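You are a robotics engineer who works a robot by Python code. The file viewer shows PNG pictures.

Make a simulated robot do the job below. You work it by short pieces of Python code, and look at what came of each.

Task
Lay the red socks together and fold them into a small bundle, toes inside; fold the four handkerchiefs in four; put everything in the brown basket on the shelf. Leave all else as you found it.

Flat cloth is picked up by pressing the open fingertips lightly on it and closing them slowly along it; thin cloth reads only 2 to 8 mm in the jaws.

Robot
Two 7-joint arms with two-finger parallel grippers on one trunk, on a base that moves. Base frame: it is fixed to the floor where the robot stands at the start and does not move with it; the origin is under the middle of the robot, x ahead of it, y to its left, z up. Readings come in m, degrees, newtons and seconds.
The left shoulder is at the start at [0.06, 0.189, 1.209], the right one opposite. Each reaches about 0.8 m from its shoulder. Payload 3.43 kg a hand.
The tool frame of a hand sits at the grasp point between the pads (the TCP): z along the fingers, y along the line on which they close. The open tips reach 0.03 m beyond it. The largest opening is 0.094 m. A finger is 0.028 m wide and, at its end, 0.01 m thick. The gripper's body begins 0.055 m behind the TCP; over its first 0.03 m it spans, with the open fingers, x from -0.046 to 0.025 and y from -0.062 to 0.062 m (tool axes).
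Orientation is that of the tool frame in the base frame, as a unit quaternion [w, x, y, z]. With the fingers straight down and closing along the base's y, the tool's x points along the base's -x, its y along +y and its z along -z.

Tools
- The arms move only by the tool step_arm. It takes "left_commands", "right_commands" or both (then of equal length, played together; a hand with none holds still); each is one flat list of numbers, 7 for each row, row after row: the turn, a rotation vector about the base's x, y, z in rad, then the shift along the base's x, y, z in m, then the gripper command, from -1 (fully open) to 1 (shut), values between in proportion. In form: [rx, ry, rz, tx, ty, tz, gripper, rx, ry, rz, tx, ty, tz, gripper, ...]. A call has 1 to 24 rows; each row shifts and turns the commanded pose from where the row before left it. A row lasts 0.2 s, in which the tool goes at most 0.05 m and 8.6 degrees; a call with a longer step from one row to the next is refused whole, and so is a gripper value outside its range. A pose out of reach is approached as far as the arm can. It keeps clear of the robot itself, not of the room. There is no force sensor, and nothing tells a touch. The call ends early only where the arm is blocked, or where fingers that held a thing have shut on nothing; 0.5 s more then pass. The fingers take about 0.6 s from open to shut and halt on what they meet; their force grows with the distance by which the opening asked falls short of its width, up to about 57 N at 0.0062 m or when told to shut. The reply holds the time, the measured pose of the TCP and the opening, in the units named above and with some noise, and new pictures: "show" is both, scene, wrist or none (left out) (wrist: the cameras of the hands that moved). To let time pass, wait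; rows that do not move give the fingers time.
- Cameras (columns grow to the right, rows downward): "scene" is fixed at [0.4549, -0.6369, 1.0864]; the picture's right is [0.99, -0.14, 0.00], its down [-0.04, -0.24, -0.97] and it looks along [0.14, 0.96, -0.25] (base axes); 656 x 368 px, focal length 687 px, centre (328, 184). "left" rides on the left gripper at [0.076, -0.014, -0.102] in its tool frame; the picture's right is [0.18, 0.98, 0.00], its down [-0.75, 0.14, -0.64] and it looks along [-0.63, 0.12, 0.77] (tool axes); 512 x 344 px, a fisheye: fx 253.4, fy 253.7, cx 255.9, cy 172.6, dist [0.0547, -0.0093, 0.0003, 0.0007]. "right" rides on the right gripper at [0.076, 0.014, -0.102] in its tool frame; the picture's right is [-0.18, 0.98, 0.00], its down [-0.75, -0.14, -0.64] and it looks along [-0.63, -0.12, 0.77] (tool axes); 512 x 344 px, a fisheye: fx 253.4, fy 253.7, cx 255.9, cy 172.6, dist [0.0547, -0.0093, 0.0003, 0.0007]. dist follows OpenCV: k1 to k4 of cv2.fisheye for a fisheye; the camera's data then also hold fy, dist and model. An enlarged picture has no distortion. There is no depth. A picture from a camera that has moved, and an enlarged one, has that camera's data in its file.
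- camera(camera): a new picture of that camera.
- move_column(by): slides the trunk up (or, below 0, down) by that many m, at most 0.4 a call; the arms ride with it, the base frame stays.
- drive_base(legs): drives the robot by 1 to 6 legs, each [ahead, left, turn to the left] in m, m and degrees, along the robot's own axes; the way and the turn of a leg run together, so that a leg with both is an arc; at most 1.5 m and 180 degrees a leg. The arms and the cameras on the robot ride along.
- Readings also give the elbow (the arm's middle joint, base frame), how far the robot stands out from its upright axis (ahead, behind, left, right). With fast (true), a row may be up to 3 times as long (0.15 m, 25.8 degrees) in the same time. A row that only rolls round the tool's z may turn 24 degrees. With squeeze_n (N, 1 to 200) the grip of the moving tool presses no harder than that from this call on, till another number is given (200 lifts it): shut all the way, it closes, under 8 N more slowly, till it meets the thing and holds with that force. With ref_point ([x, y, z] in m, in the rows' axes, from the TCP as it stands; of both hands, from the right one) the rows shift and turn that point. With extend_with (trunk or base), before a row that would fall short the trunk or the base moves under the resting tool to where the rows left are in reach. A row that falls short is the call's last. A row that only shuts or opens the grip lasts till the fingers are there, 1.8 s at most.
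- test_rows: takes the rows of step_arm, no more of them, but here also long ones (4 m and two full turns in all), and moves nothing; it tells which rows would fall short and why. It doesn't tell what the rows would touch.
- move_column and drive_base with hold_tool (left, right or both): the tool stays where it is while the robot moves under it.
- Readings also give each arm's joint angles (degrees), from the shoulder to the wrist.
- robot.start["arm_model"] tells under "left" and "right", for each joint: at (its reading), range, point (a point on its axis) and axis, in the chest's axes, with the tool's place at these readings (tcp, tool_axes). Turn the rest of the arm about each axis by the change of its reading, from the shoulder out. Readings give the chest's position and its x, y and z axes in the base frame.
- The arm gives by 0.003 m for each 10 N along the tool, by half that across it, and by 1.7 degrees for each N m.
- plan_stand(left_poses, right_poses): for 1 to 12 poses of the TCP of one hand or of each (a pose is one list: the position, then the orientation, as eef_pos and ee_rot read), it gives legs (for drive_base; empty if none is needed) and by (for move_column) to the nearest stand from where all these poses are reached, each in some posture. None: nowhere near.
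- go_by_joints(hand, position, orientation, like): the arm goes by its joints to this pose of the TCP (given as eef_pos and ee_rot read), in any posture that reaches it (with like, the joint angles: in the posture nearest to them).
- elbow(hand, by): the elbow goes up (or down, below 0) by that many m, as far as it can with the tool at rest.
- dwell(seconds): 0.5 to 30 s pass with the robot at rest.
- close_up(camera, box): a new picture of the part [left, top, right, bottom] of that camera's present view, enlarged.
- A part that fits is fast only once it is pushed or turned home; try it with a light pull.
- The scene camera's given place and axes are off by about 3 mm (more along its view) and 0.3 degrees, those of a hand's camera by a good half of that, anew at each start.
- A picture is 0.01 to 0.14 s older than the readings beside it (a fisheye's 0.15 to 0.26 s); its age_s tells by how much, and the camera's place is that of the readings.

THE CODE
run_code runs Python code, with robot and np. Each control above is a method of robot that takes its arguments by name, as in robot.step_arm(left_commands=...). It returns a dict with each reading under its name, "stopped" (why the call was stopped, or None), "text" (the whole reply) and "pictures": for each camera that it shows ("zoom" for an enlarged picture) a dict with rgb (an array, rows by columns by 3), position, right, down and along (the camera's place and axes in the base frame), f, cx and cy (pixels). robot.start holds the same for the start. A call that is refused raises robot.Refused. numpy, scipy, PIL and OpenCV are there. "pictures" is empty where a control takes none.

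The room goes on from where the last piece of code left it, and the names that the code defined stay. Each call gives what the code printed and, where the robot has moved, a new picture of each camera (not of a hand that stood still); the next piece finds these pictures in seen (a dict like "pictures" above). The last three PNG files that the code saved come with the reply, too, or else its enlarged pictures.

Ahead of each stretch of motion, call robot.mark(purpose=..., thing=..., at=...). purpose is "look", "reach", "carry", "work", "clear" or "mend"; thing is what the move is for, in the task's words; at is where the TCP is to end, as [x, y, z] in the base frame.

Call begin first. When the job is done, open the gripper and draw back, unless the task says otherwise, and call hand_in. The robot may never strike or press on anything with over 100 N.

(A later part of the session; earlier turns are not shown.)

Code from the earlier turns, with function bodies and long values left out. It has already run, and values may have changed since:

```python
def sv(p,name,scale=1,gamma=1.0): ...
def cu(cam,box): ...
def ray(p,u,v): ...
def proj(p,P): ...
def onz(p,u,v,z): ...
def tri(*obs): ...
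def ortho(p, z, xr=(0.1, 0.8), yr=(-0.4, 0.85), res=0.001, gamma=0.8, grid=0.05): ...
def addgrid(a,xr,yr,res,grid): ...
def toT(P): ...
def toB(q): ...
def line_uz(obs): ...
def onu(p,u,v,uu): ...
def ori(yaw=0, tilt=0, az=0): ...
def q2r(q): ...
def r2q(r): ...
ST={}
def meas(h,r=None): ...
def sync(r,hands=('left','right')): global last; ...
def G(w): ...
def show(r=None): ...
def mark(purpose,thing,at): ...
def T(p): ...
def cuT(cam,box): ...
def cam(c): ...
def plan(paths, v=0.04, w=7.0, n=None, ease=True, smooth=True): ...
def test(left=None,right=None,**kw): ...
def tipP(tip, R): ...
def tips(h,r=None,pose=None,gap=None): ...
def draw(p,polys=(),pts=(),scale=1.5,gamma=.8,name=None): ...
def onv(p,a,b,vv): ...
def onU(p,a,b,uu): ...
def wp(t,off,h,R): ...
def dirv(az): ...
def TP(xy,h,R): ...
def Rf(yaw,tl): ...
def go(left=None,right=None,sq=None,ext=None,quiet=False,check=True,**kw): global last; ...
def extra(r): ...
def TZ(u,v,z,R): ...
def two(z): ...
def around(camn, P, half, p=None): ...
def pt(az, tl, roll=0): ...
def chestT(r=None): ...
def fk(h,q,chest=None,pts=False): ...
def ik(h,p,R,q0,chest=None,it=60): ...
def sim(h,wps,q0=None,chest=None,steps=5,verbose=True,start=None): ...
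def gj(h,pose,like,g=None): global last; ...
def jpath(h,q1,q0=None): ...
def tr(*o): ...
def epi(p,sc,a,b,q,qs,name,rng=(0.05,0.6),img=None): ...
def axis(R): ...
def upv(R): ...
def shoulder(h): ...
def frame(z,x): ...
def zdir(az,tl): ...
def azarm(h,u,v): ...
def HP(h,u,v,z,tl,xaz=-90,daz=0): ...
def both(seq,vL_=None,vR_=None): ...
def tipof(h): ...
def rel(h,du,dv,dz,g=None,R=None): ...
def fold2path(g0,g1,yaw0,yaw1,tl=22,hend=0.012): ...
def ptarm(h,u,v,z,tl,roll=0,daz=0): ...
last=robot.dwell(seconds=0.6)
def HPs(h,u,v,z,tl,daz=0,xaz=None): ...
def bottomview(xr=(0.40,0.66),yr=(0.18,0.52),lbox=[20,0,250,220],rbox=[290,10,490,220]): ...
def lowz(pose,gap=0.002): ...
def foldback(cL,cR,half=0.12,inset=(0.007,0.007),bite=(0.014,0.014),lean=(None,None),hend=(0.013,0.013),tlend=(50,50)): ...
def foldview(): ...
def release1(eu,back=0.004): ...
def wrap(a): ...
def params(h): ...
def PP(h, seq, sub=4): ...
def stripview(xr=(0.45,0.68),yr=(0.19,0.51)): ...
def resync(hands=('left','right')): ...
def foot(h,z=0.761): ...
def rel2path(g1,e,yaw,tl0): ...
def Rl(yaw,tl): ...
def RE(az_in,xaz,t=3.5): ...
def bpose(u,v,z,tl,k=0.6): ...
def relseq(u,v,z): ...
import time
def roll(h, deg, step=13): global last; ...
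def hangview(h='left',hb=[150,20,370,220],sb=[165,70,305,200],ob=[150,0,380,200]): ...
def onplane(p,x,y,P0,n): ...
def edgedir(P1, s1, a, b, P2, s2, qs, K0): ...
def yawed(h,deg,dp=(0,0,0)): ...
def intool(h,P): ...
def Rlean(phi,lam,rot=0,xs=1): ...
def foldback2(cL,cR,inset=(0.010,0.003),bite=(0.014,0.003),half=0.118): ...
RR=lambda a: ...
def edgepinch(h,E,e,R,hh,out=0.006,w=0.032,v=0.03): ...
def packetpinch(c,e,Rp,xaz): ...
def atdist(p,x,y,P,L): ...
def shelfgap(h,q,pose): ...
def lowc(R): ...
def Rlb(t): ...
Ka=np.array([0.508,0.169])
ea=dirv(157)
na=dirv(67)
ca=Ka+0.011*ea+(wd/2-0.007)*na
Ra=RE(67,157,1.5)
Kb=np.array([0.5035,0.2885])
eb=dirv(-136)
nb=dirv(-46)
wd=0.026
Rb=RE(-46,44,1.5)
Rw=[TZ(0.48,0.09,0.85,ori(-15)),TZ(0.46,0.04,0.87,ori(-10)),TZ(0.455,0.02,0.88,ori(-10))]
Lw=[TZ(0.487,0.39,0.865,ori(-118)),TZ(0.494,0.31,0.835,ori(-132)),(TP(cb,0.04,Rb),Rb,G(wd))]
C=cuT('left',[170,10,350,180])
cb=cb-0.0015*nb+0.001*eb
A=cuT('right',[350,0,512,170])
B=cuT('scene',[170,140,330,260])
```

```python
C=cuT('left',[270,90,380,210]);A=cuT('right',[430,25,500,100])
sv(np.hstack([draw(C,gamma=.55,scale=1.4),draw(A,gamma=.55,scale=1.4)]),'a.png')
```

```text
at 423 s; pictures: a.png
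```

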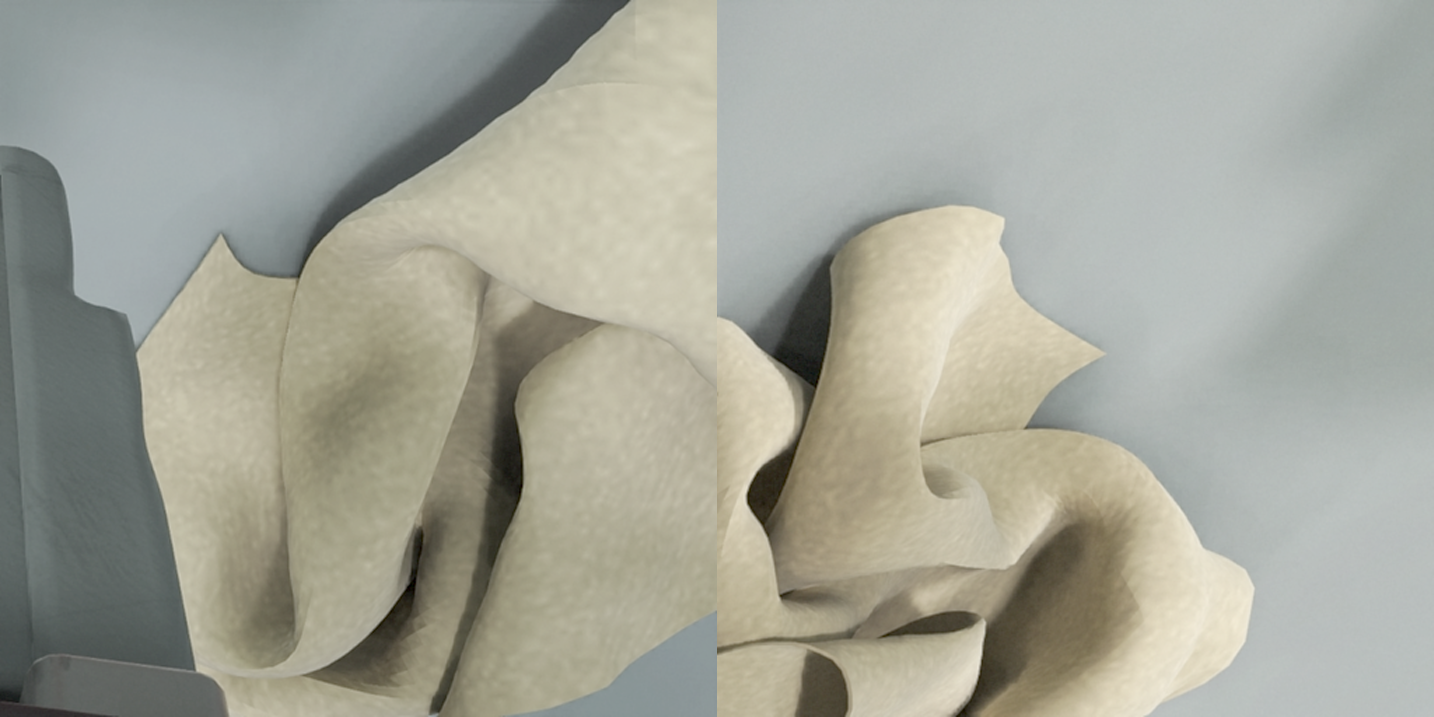

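```python
K,e_=tr((C,1.4,221,233),(A,1.4,1106-717,353));print(K,e_)
wd=0.029;Rb=RE(-46,44,0)
cb=Kb+0.014*eb+(wd/2-0.007)*nb
mark('mend','beige handkerchief',[*cb,0.79])
go(left=[TZ(0.488,0.29,0.815,ori(-130))+(G(wd),),(TP(cb,0.03,Rb),Rb,G(wd))],v=0.025)
C=cuT('left',[180,30,340,180]);draw(C,foot('left',0.764),name='a.png',gamma=.55,scale=1.7)
```

```text
[0.507  0.286  0.7583] [0.0012, 0.0012]
left T [0.4991 0.274  0.8199] err [0.5 0.6 0.9] rot err 0.2 gap 0.029 J [-33.2, 58.4, 34.6, 60.0, 0.1, 26.8, -102.8] elb [0.369 0.36  1.252]
right T [0.455  0.0209 0.9111] err [-0.   0.9  1.1] rot err 0.4 gap 0.0232 J [20.1, 35.5, 31.0, 99.5, 0.9, 14.0, -10.9] elb [0.36  0.056 1.372]
t 424.3 stopped None chest [0.0671 0.3303 1.2109]
at 424 s; pictures: scene, left, a.png
```

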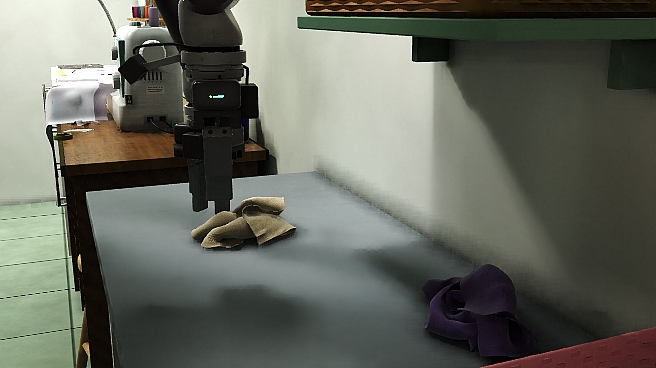

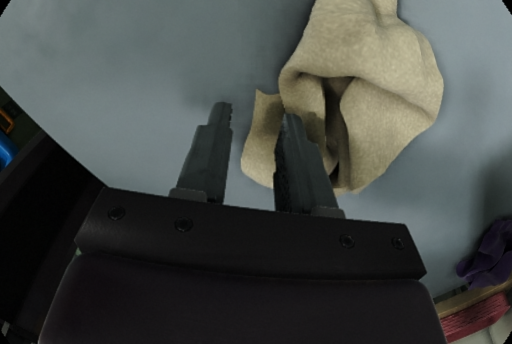

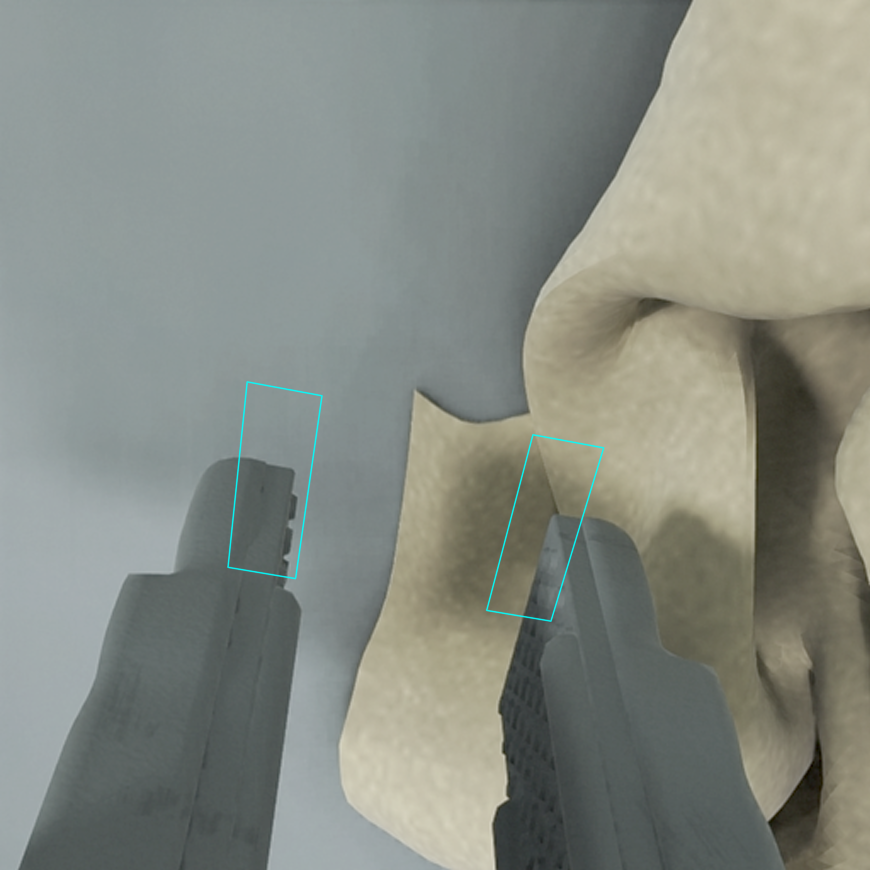

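```python
wd=0.025;cb=cb+0.003*nb+0.001*eb
go(left=[(TP(cb,0.012,Rb),Rb,G(wd)),(TP(cb,-0.002,Rb),Rb)],n=[2,2.5],quiet=False)
C0=cuT('left',[205,60,315,170])
go(left=[(TP(cb+0.006*nb,-0.002,Rb),Rb,G(.013))],n=[3],ease=False)
C=cuT('left',[205,60,315,170]);sv(np.hstack([draw(C0,gamma=.5,scale=1.3),draw(C,gamma=.5,scale=1.3)]),'a.png')
```

```text
left T [0.5012 0.2704 0.7931] err [ 1.2 -0.1  6.1] rot err 1.0 gap 0.0248 J [-33.4, 64.0, 33.6, 55.9, -0.2, 25.4, -102.2] elb [0.372 0.357 1.225]
right T [0.4541 0.0209 0.9114] err [-0.9  0.9  1.4] rot err 0.4 gap 0.0232 J [20.1, 35.8, 31.0, 99.3, 0.9, 14.1, -10.9] elb [0.361 0.056 1.371]
t 425.5 stopped None chest [0.065  0.3308 1.2112]
left T [0.5052 0.2663 0.7935] err [1.  0.1 6.5] rot err 0.8 gap 0.0105 J [-33.6, 65.2, 32.4, 54.6, -0.1, 26.9, -102.1] elb [0.372 0.355 1.222]
right T [0.4544 0.0211 0.9114] err [-0.6  1.1  1.4] rot err 0.4 gap 0.0232 J [20.1, 35.7, 30.9, 99.3, 0.9, 14.1, -10.9] elb [0.361 0.056 1.371]
t 426.4 stopped None chest [0.0652 0.3309 1.211 ]
at 426 s; pictures: scene, left, a.png
```

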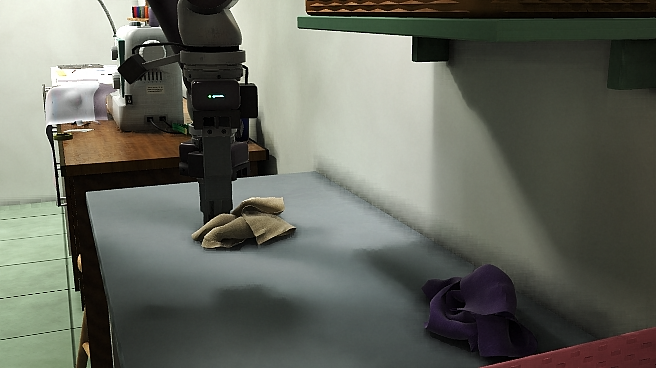

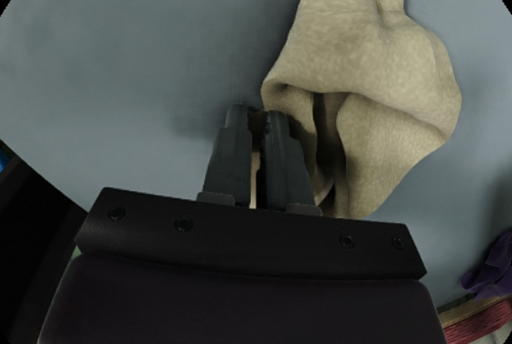

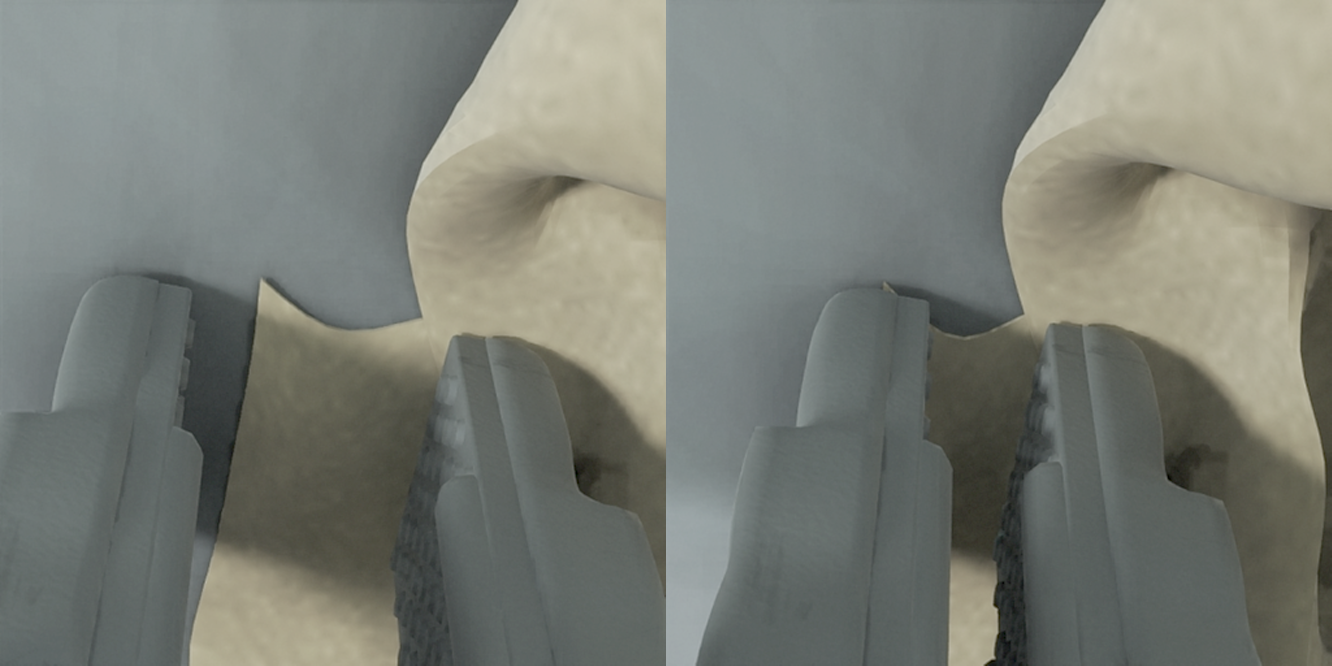

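```python
mark('clear','beige handkerchief',[0.49,0.29,0.83])
go(left=[(TP(cb+0.005*nb,0.01,Rb),Rb,G(.02)),(TP(cb-0.005*nb,0.05,Rb),Rb,G(.03))],n=[2,2],quiet=True)
Kc=np.array([0.5404,0.1698]);ec=dirv(27);nc=dirv(117);wd=0.032
cc=Kc+0.012*ec+(wd/2-0.009)*nc;Rc=RE(117,207,2)
Lw=PP('left',[(0.47,0.39,0.88,16,70,0,G(.04)),(0.45,0.46,0.90,42,105,-8,G(.05)),(0.45,0.445,0.895,62,125,-38,G(.06))],sub=2)
Rw=[TZ(0.46,0.03,0.88,ori(-8)),TZ(0.47,0.055,0.878,ori(-3)),TZ(0.49,0.095,0.868,ori(6)),TZ(0.515,0.135,0.85,ori(16))+(G(wd),),TZ(0.538,0.168,0.828,ori(24))+(G(wd),),(TP(cc,0.05,Rc),Rc,G(wd))]
mark('reach','beige handkerchief',[*cc,0.79])
go(left=Lw,right=Rw,v=0.035,w=7.5)
A=cuT('right',[180,10,350,170]);draw(A,foot('right',0.764),name='a.png',gamma=.55,scale=1.7);B=cuT('scene',[210,170,320,260]);draw(B,foot('right',0.761),name='b.png',gamma=.55,scale=1.6)
```

```text
left T [0.4339 0.4657 0.9106] err [0.7 0.1 1.5] rot err 0.2 gap 0.0592 J [24.0, 33.1, 69.0, 90.3, -68.8, -66.1, -22.2] elb [0.339 0.615 1.279]
right T [0.5487 0.1819 0.841 ] err [0.3 1.3 2. ] rot err 0.2 gap 0.0302 J [-4.5, 57.4, 24.8, 76.1, 4.9, 22.5, -27.3] elb [0.419 0.165 1.286]
t 432.1 stopped None chest [0.0667 0.3322 1.2129]
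at 432 s; pictures: scene, right, left, a.png, b.png
```

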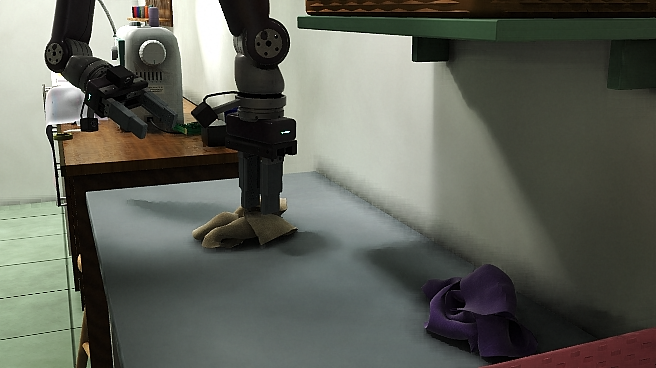

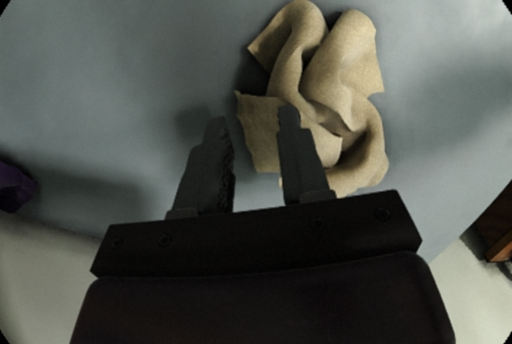

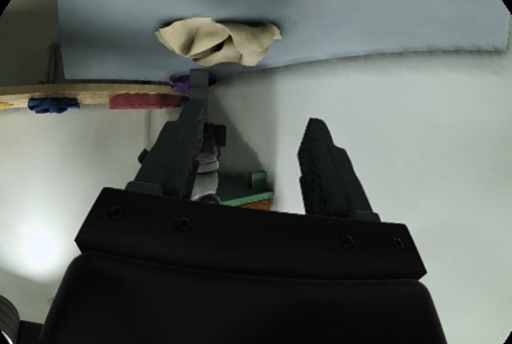

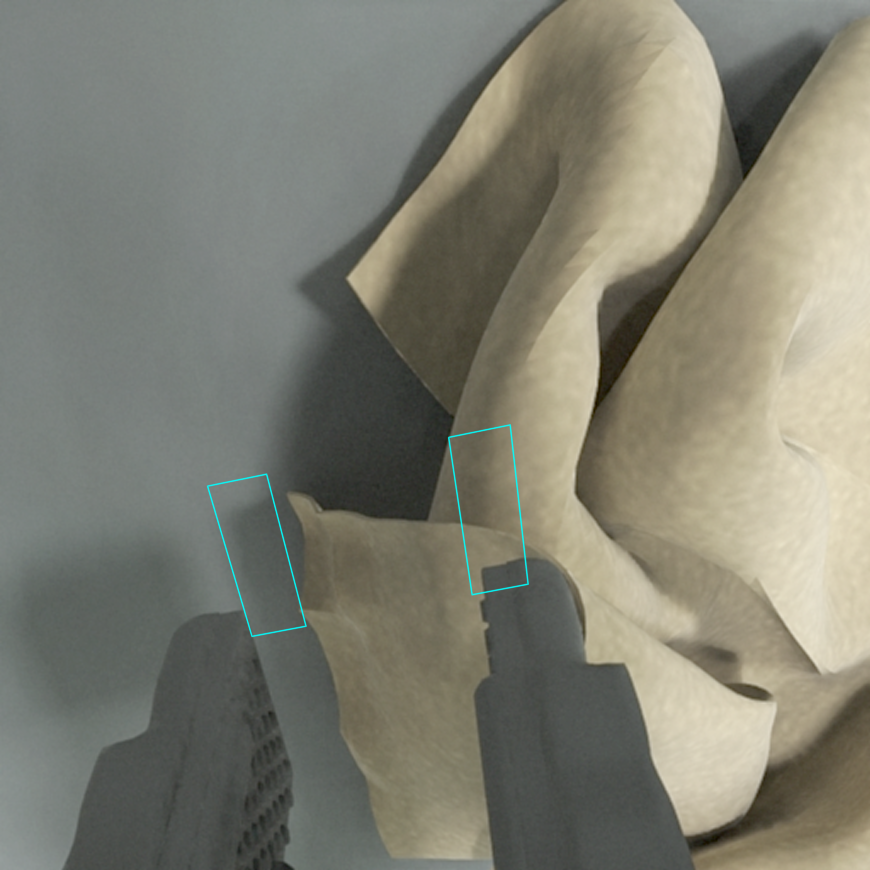

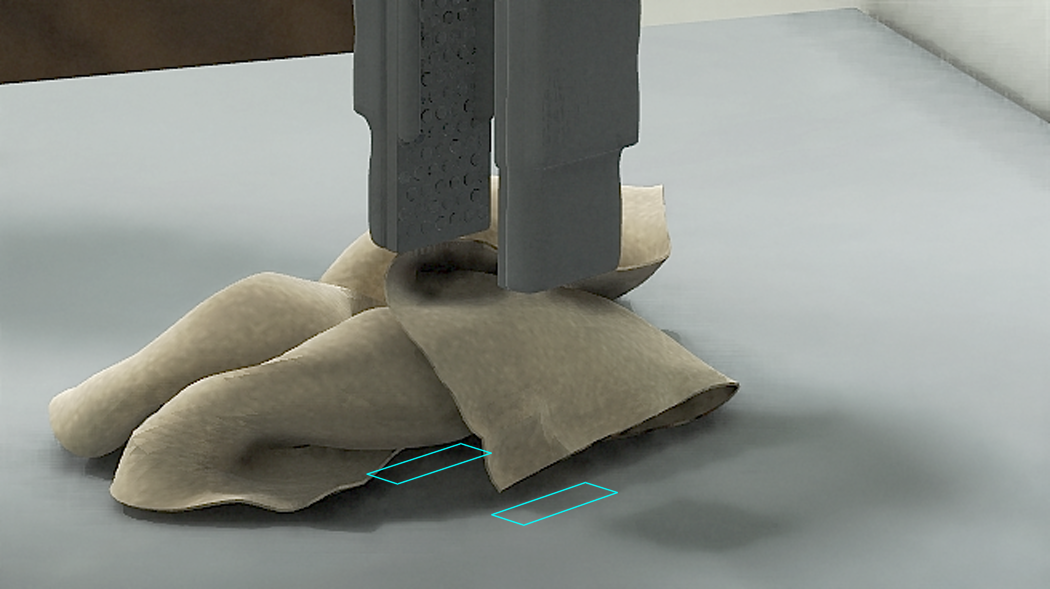

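```python
K,e_=tr((A,1.7,287,492),(B,1.6,500,491));print(K,e_,intool('right',K))
for a,b in(((303,612),(575,450)),((325,512),(484,440)),((430,521),(440,380)),((385,855),(738,384))):
    P,e_=tr((A,1.7,*a),(B,1.6,*b));print(P,e_,intool('right',P))
for z in(0.765,0.775): print([intool('right',onz(A,x/1.7,y/1.7,z)) for x,y in((455,415),(430,520))])
print(ST['right'][1].apply([0,1,0]))
```

```text
[0.5451 0.1669 0.7644] [0.0006, 0.0006] [ 0.0099 -0.0145  0.0461]
[0.5639 0.1742 0.7688] [0.0011, 0.0011] [-0.0101 -0.0164  0.0416]
[0.5432 0.1728 0.7742] [0.0009, 0.0009] [ 0.0089 -0.008   0.0366]
[0.5371 0.1874 0.784 ] [0.0015, 0.0015] [0.0077 0.0081 0.0273]
[0.6118 0.2034 0.7694] [0.0009, 0.0009] [-0.0661 -0.0122  0.0411]
[array([0.0174, 0.0149, 0.0466]), array([0.0013, 0.0083, 0.0464])]
[array([0.0207, 0.0149, 0.0366]), array([0.0055, 0.0087, 0.0364])]
[-0.4537  0.8905  0.0349]
at 432 s; pictures: none, as the robot has not moved
```

```python
wd=0.028;cc=cc-0.010*nc
go(right=[(TP(cc,0.03,Rc),Rc,G(wd)),(TP(cc,-0.001,Rc),Rc)],n=[2,3.5],quiet=False)
A0=cuT('right',[195,60,305,170])
go(right=[(TP(cc+0.006*nc,-0.001,Rc),Rc,G(.016))],n=[3],ease=False)
A=cuT('right',[195,60,305,170]);sv(np.hstack([draw(A0,gamma=.5,scale=1.3),draw(A,gamma=.5,scale=1.3)]),'a.png');B=cuT('scene',[220,195,310,260]);draw(B,name='b.png',gamma=.55,scale=1.4)
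```

```text
left T [0.4336 0.4657 0.9107] err [0.4 0.2 1.6] rot err 0.2 gap 0.0592 J [24.0, 33.1, 69.0, 90.3, -68.7, -66.1, -22.2] elb [0.339 0.615 1.279]
right T [0.553  0.1722 0.7905] err [0.1 0.6 2.5] rot err 0.2 gap 0.0272 J [-3.2, 67.1, 23.9, 68.3, 5.2, 21.6, -29.0] elb [0.428 0.158 1.237]
t 433.7 stopped None chest [0.0664 0.3323 1.213 ]
left T [0.4338 0.4656 0.9106] err [0.6 0.1 1.5] rot err 0.2 gap 0.0592 J [24.0, 33.1, 69.0, 90.3, -68.7, -66.1, -22.2] elb [0.339 0.615 1.279]
right T [0.5504 0.1776 0.7907] err [0.2 0.6 2.7] rot err 0.3 gap 0.0163 J [-3.9, 66.4, 24.5, 69.2, 5.5, 20.4, -28.5] elb [0.427 0.162 1.239]
t 434.7 stopped None chest [0.0665 0.3322 1.2129]
at 435 s; pictures: scene, right, a.png, b.png
```

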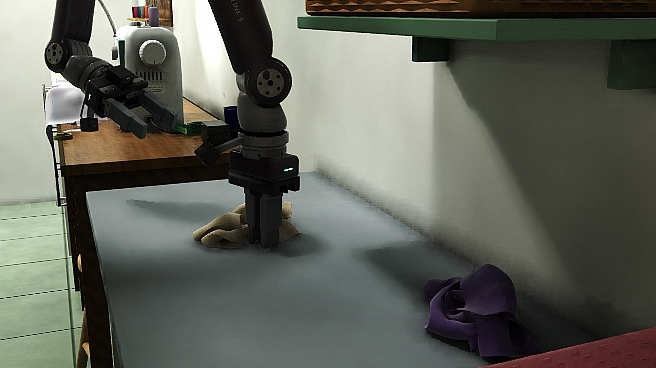

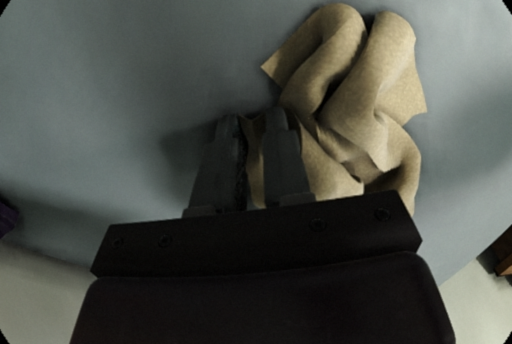

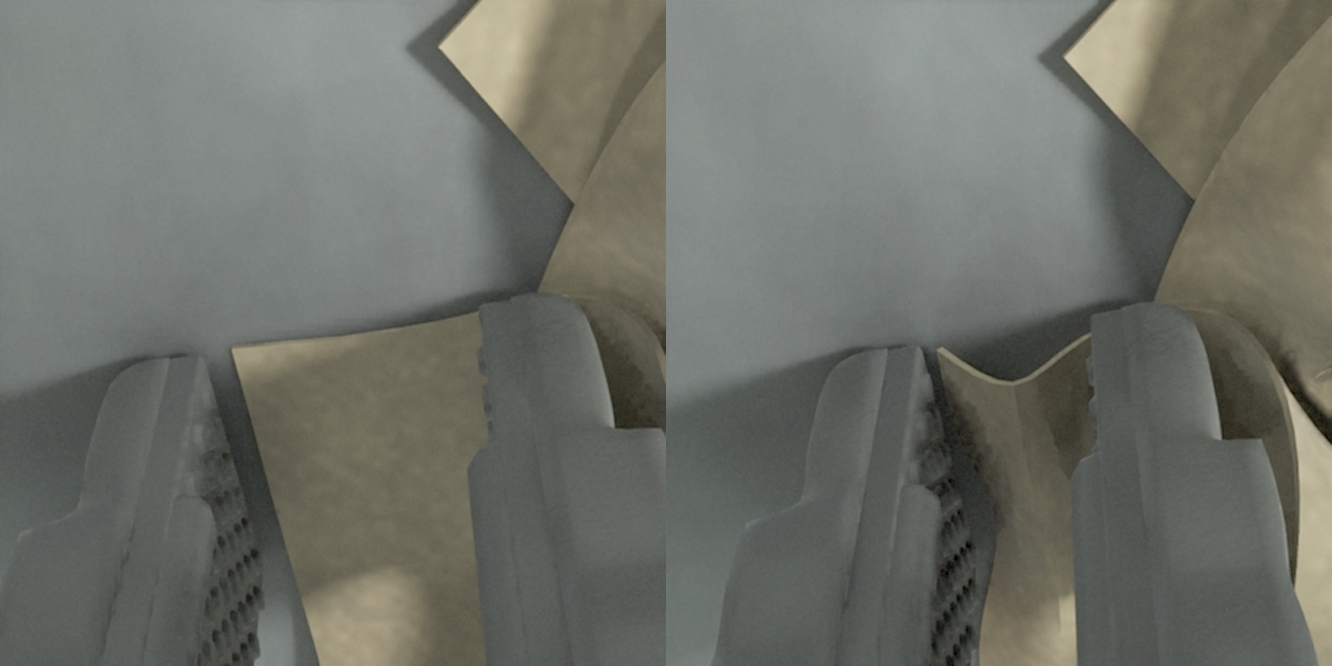

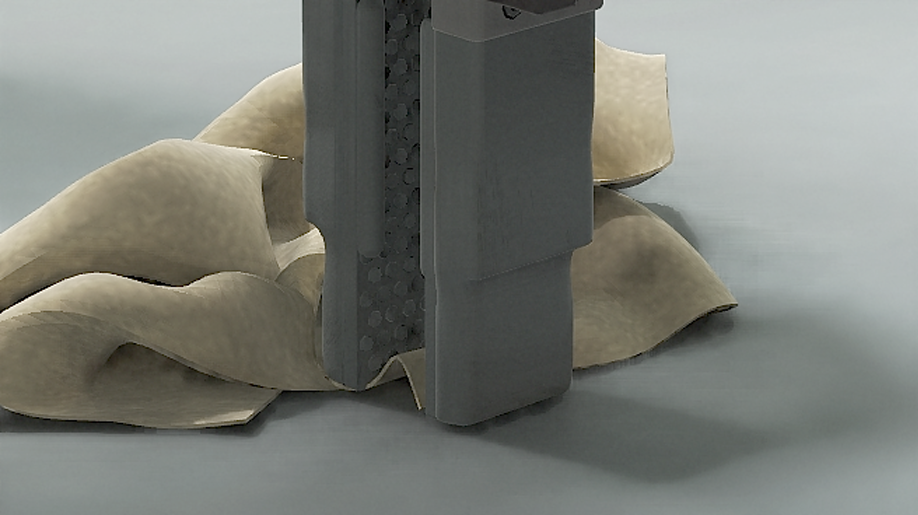

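```python
go(right=[(TP(cc+0.012*nc,-0.001,Rc),Rc,1),(TP(cc+0.0125*nc,0.004,Rc),Rc,1)],n=[3,1],ease=False,smooth=False)
assert last['right_finger_gap']>0.001
mark('work','beige handkerchief',[0.52,0.26,1.128])
Rh=[(0.54,0.205,0.90,0,222,0),(0.53,0.245,1.03,10,250,0),(0.53,0.265,1.10,22,270,0)]
go(right=PP('right',Rh),v=0.04)
time.sleep(1.5)
HC,HB,HA=hangview(hb=[120,20,380,230],sb=[150,0,320,210],ob=[130,0,400,220])
```

```text
left T [0.4339 0.4657 0.9106] err [0.7 0.1 1.5] rot err 0.2 gap 0.0592 J [24.0, 33.1, 69.0, 90.3, -68.7, -66.1, -22.2] elb [0.339 0.615 1.279]
right T [0.5464 0.1832 0.7946] err [-0.8  0.4  1.6] rot err 0.3 gap 0.002 J [-4.7, 65.1, 25.1, 70.5, 5.7, 19.9, -28.0] elb [0.426 0.167 1.245]
t 435.9 stopped None chest [0.0667 0.3322 1.2128]
left T [0.4342 0.4657 0.9105] err [0.9 0.2 1.4] rot err 0.2 gap 0.0592 J [23.9, 33.2, 68.9, 90.2, -68.7, -66.0, -22.0] elb [0.34  0.615 1.279]
right T [0.5189 0.2623 1.13  ] err [-0.4  0.6  2.2] rot err 0.3 gap 0.002 J [-17.1, 6.2, 22.4, 108.0, -0.2, 21.5, -74.0] elb [0.242 0.179 1.494]
t 438.9 stopped None chest [0.066  0.3323 1.213 ]
at 440 s; pictures: scene, right, a.png, b.png, c.png
```

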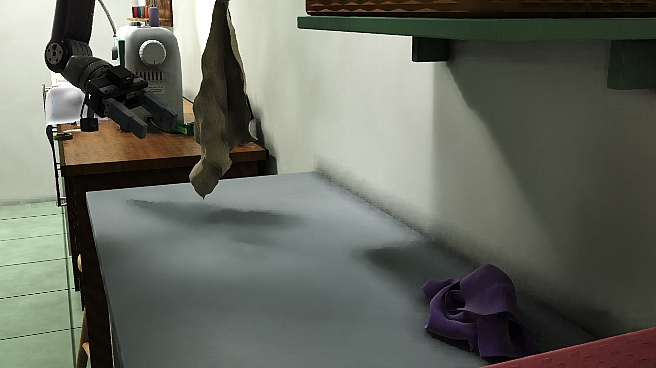

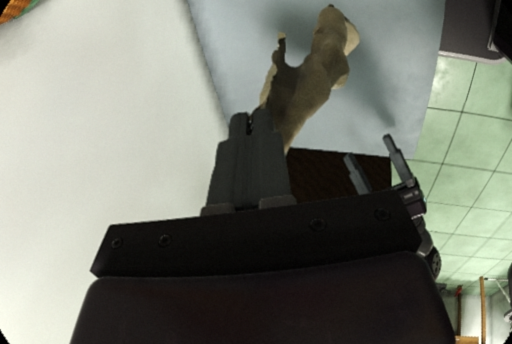

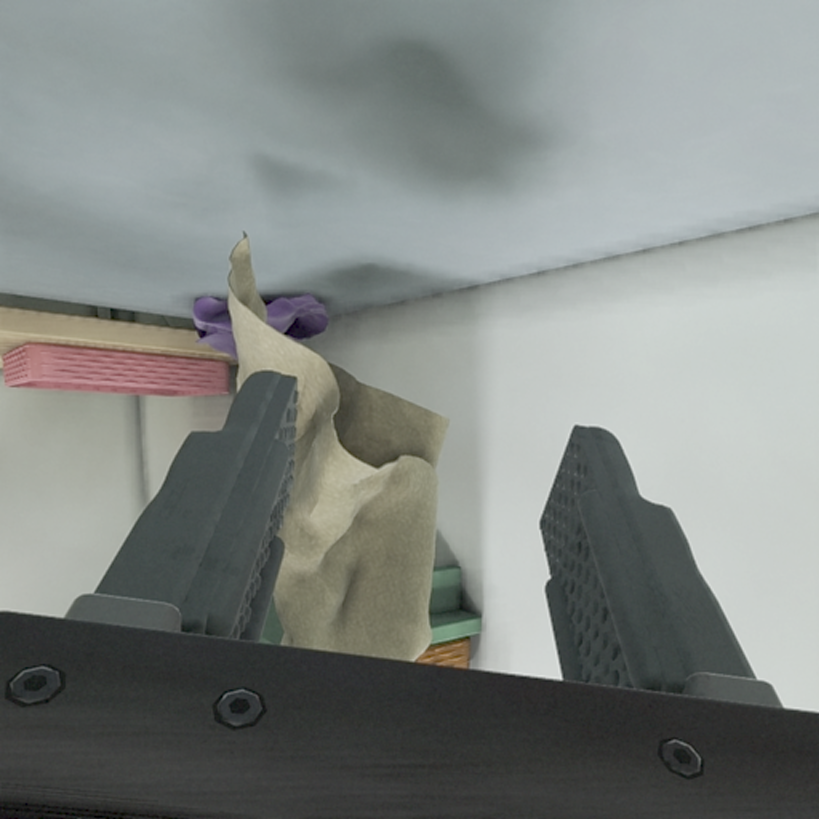

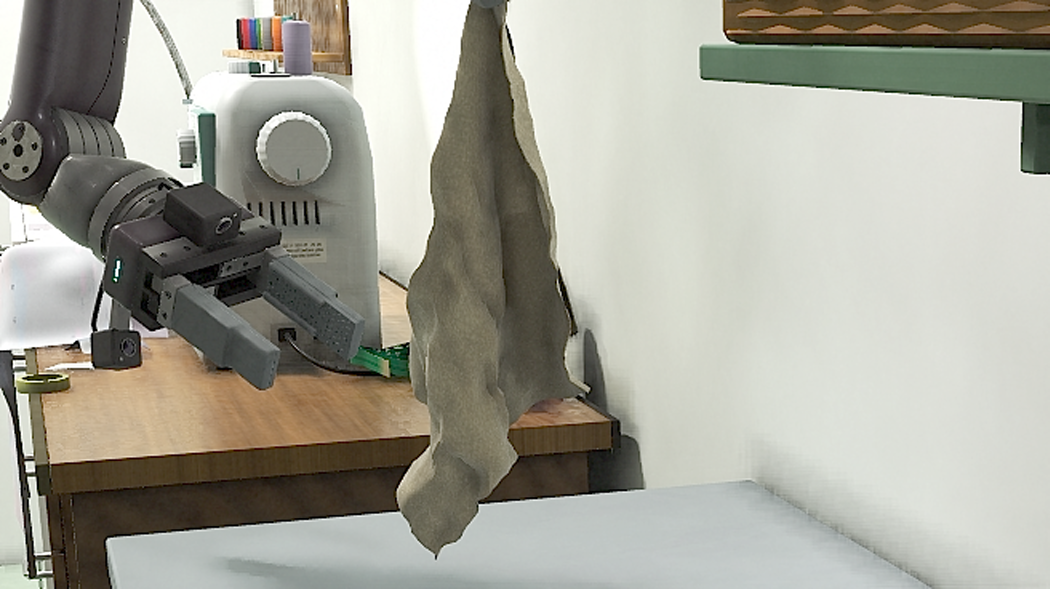

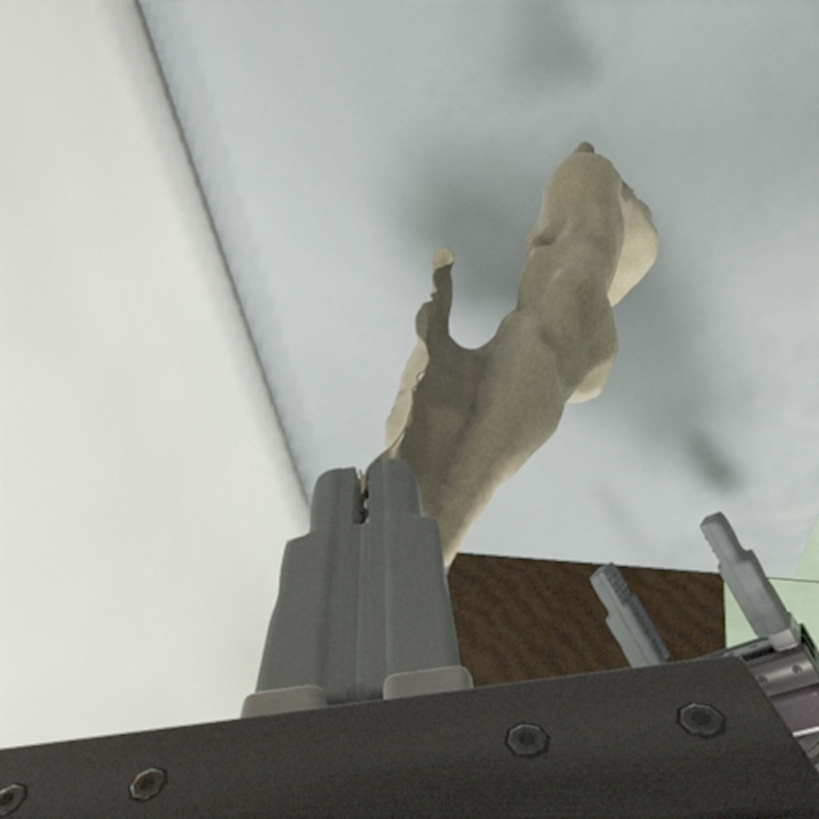

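```python
HC=cuT('left',[205,85,300,200]);HB=cuT('scene',[205,70,295,170]);HA=cuT('right',[225,10,335,160])
Kd,e_=tr((cuT('right',[130,0,400,220]),1.6,443,250),(cuT('scene',[150,0,320,210]),1.6,590,388));print(Kd,e_)
draw(HC,pts=[Kd],name='a.png',gamma=.5,scale=1.7);draw(HB,pts=[Kd],name='b.png',gamma=.5,scale=1.6);draw(HA,pts=[Kd],name='c.png',gamma=.5,scale=1.6)
```

```text
[0.5705 0.2687 0.8976] [0.003, 0.003]
at 443 s; pictures: a.png, b.png, c.png
```

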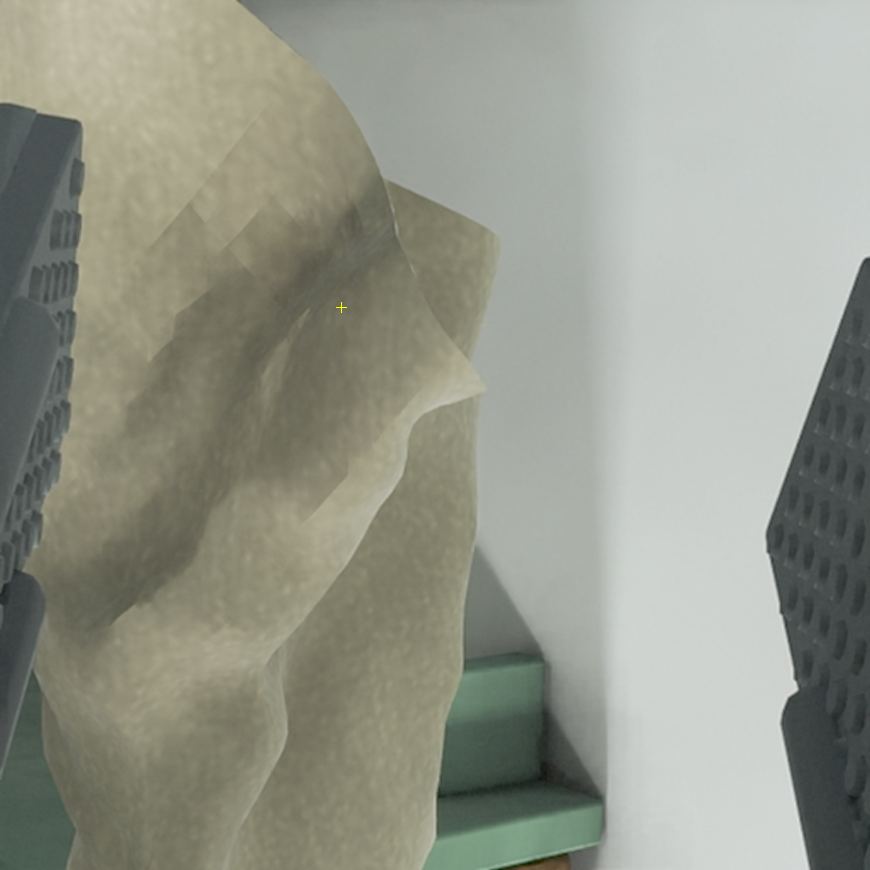

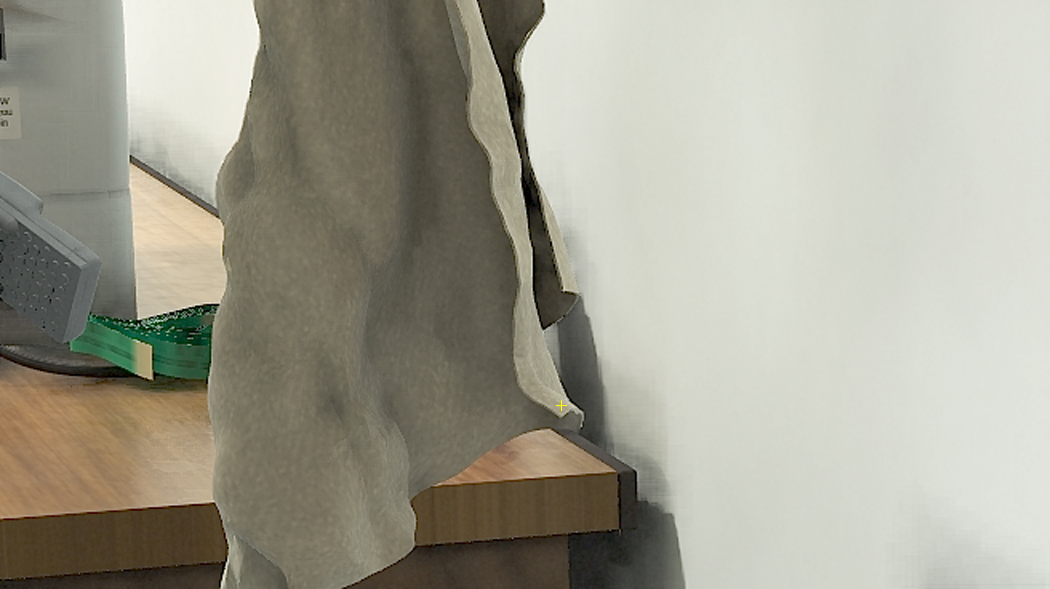

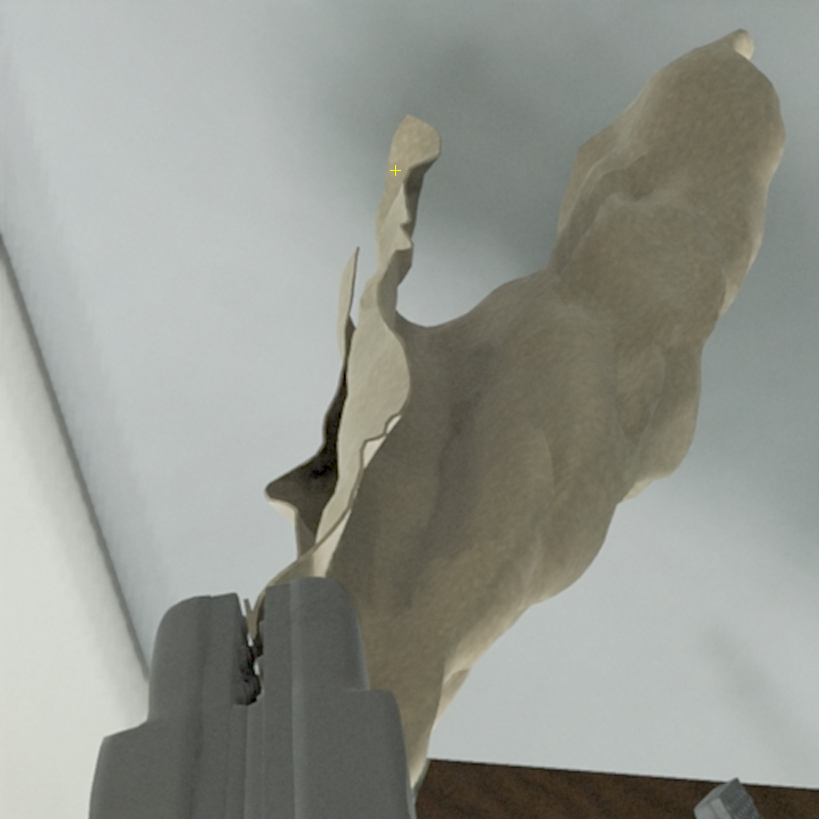

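```python
time.sleep(2)
HC=cuT('left',[215,85,310,200]);HB=cuT('scene',[205,70,295,170]);HA=cuT('right',[225,10,335,160])
draw(HC,name='a.png',gamma=.5,scale=1.7);draw(HB,name='b.png',gamma=.5,scale=1.6);draw(HA,name='c.png',gamma=.5,scale=1.6)
```

```text
at 445 s; pictures: a.png, b.png, c.png
```

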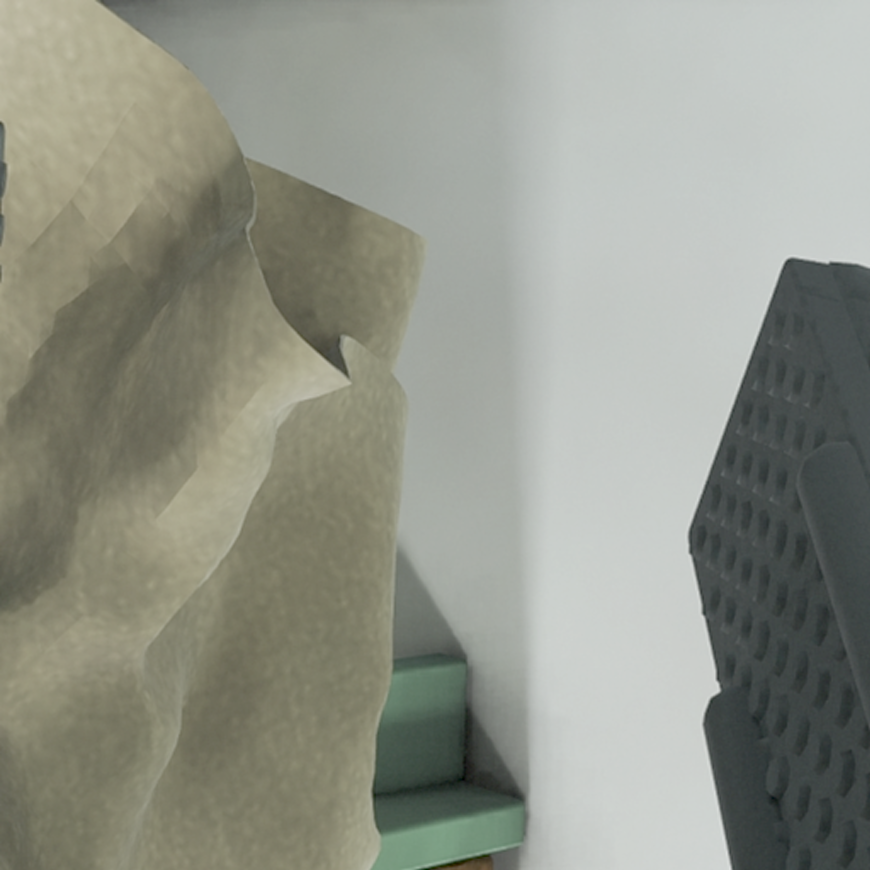

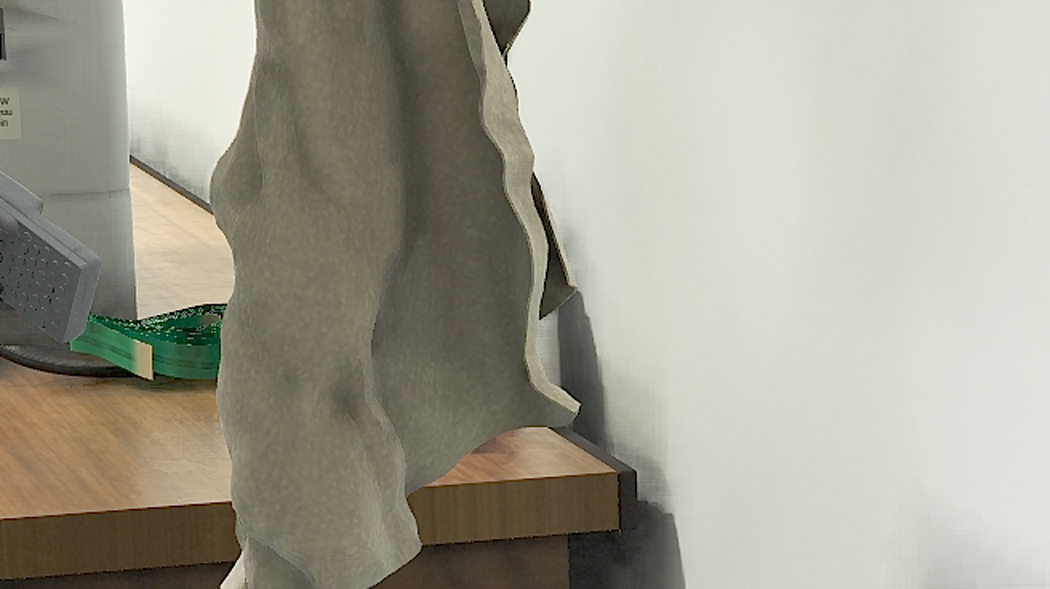

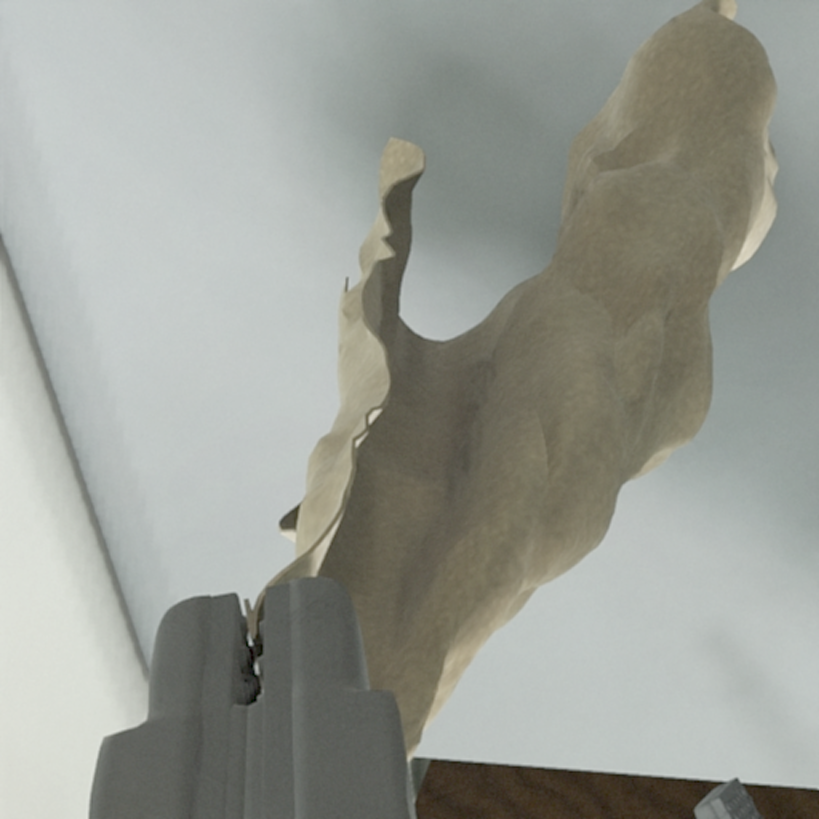

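```python
print('Ka',tr((HB,1.6,577,288),(HA,1.6,346,278)))
print('Kd',tr((HB,1.6,580,407),(HA,1.6,392,139)))
for v in(0.24,0.26,0.28,0.30,0.32,0.34): print(v,(proj(HC,onv(HB,577/1.6,288/1.6,v))*1.7).round(),onv(HB,577/1.6,288/1.6,v).round(3),(proj(HC,onv(HB,580/1.6,407/1.6,v))*1.7).round())
```

```text
Ka (array([0.5783, 0.2829, 0.9252]), [0.001, 0.001])
Kd (array([0.5719, 0.2613, 0.898 ]), [0.0013, 0.0013])
0.24 [167. 473.] [0.567 0.24  0.932] [167. 327.]
0.26 [246. 465.] [0.573 0.26  0.929] [247. 311.]
0.28 [329. 457.] [0.578 0.28  0.926] [332. 294.]
0.3 [418. 448.] [0.584 0.3   0.923] [423. 276.]
0.32 [513. 438.] [0.59 0.32 0.92] [520. 257.]
0.34 [616. 428.] [0.595 0.34  0.916] [626. 236.]
at 445 s; pictures: none, as the robot has not moved
```

```python
mark('work','beige handkerchief',ST['right'][0])
roll('right',-150,step=11)
time.sleep(2.2)
```

```text
left T [0.4339 0.4658 0.9106] err [0.6 0.3 1.5] rot err 0.2 gap 0.0592 J [24.0, 33.1, 68.9, 90.2, -68.7, -66.0, -22.1] elb [0.34  0.615 1.279]
right T [0.519  0.2624 1.1299] err [-0.3  0.6  2.1] rot err 0.3 gap 0.002 J [-17.1, 6.1, 22.8, 107.7, -0.1, 21.7, 75.9] elb [0.243 0.179 1.494]
t 448.3 stopped None chest [0.0661 0.3324 1.213 ]
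at 448 s; pictures: scene, right
```

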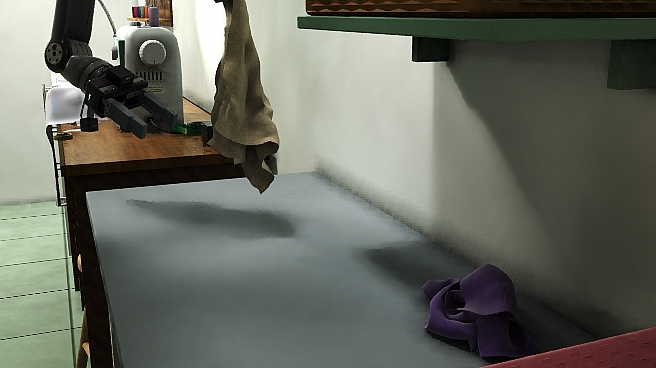

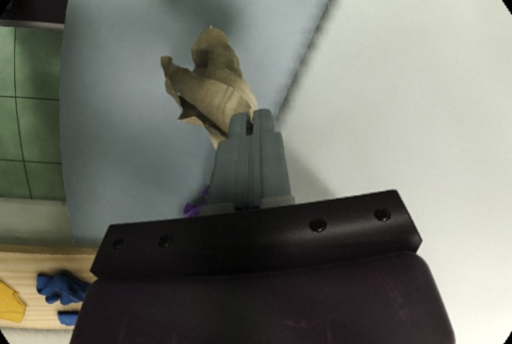

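```python
time.sleep(2.2)
HC,HB,HA=hangview(hb=[130,30,350,220],sb=[160,50,310,210],ob=[130,0,350,200])
```

```text
at 450 s; pictures: a.png, b.png, c.png
```

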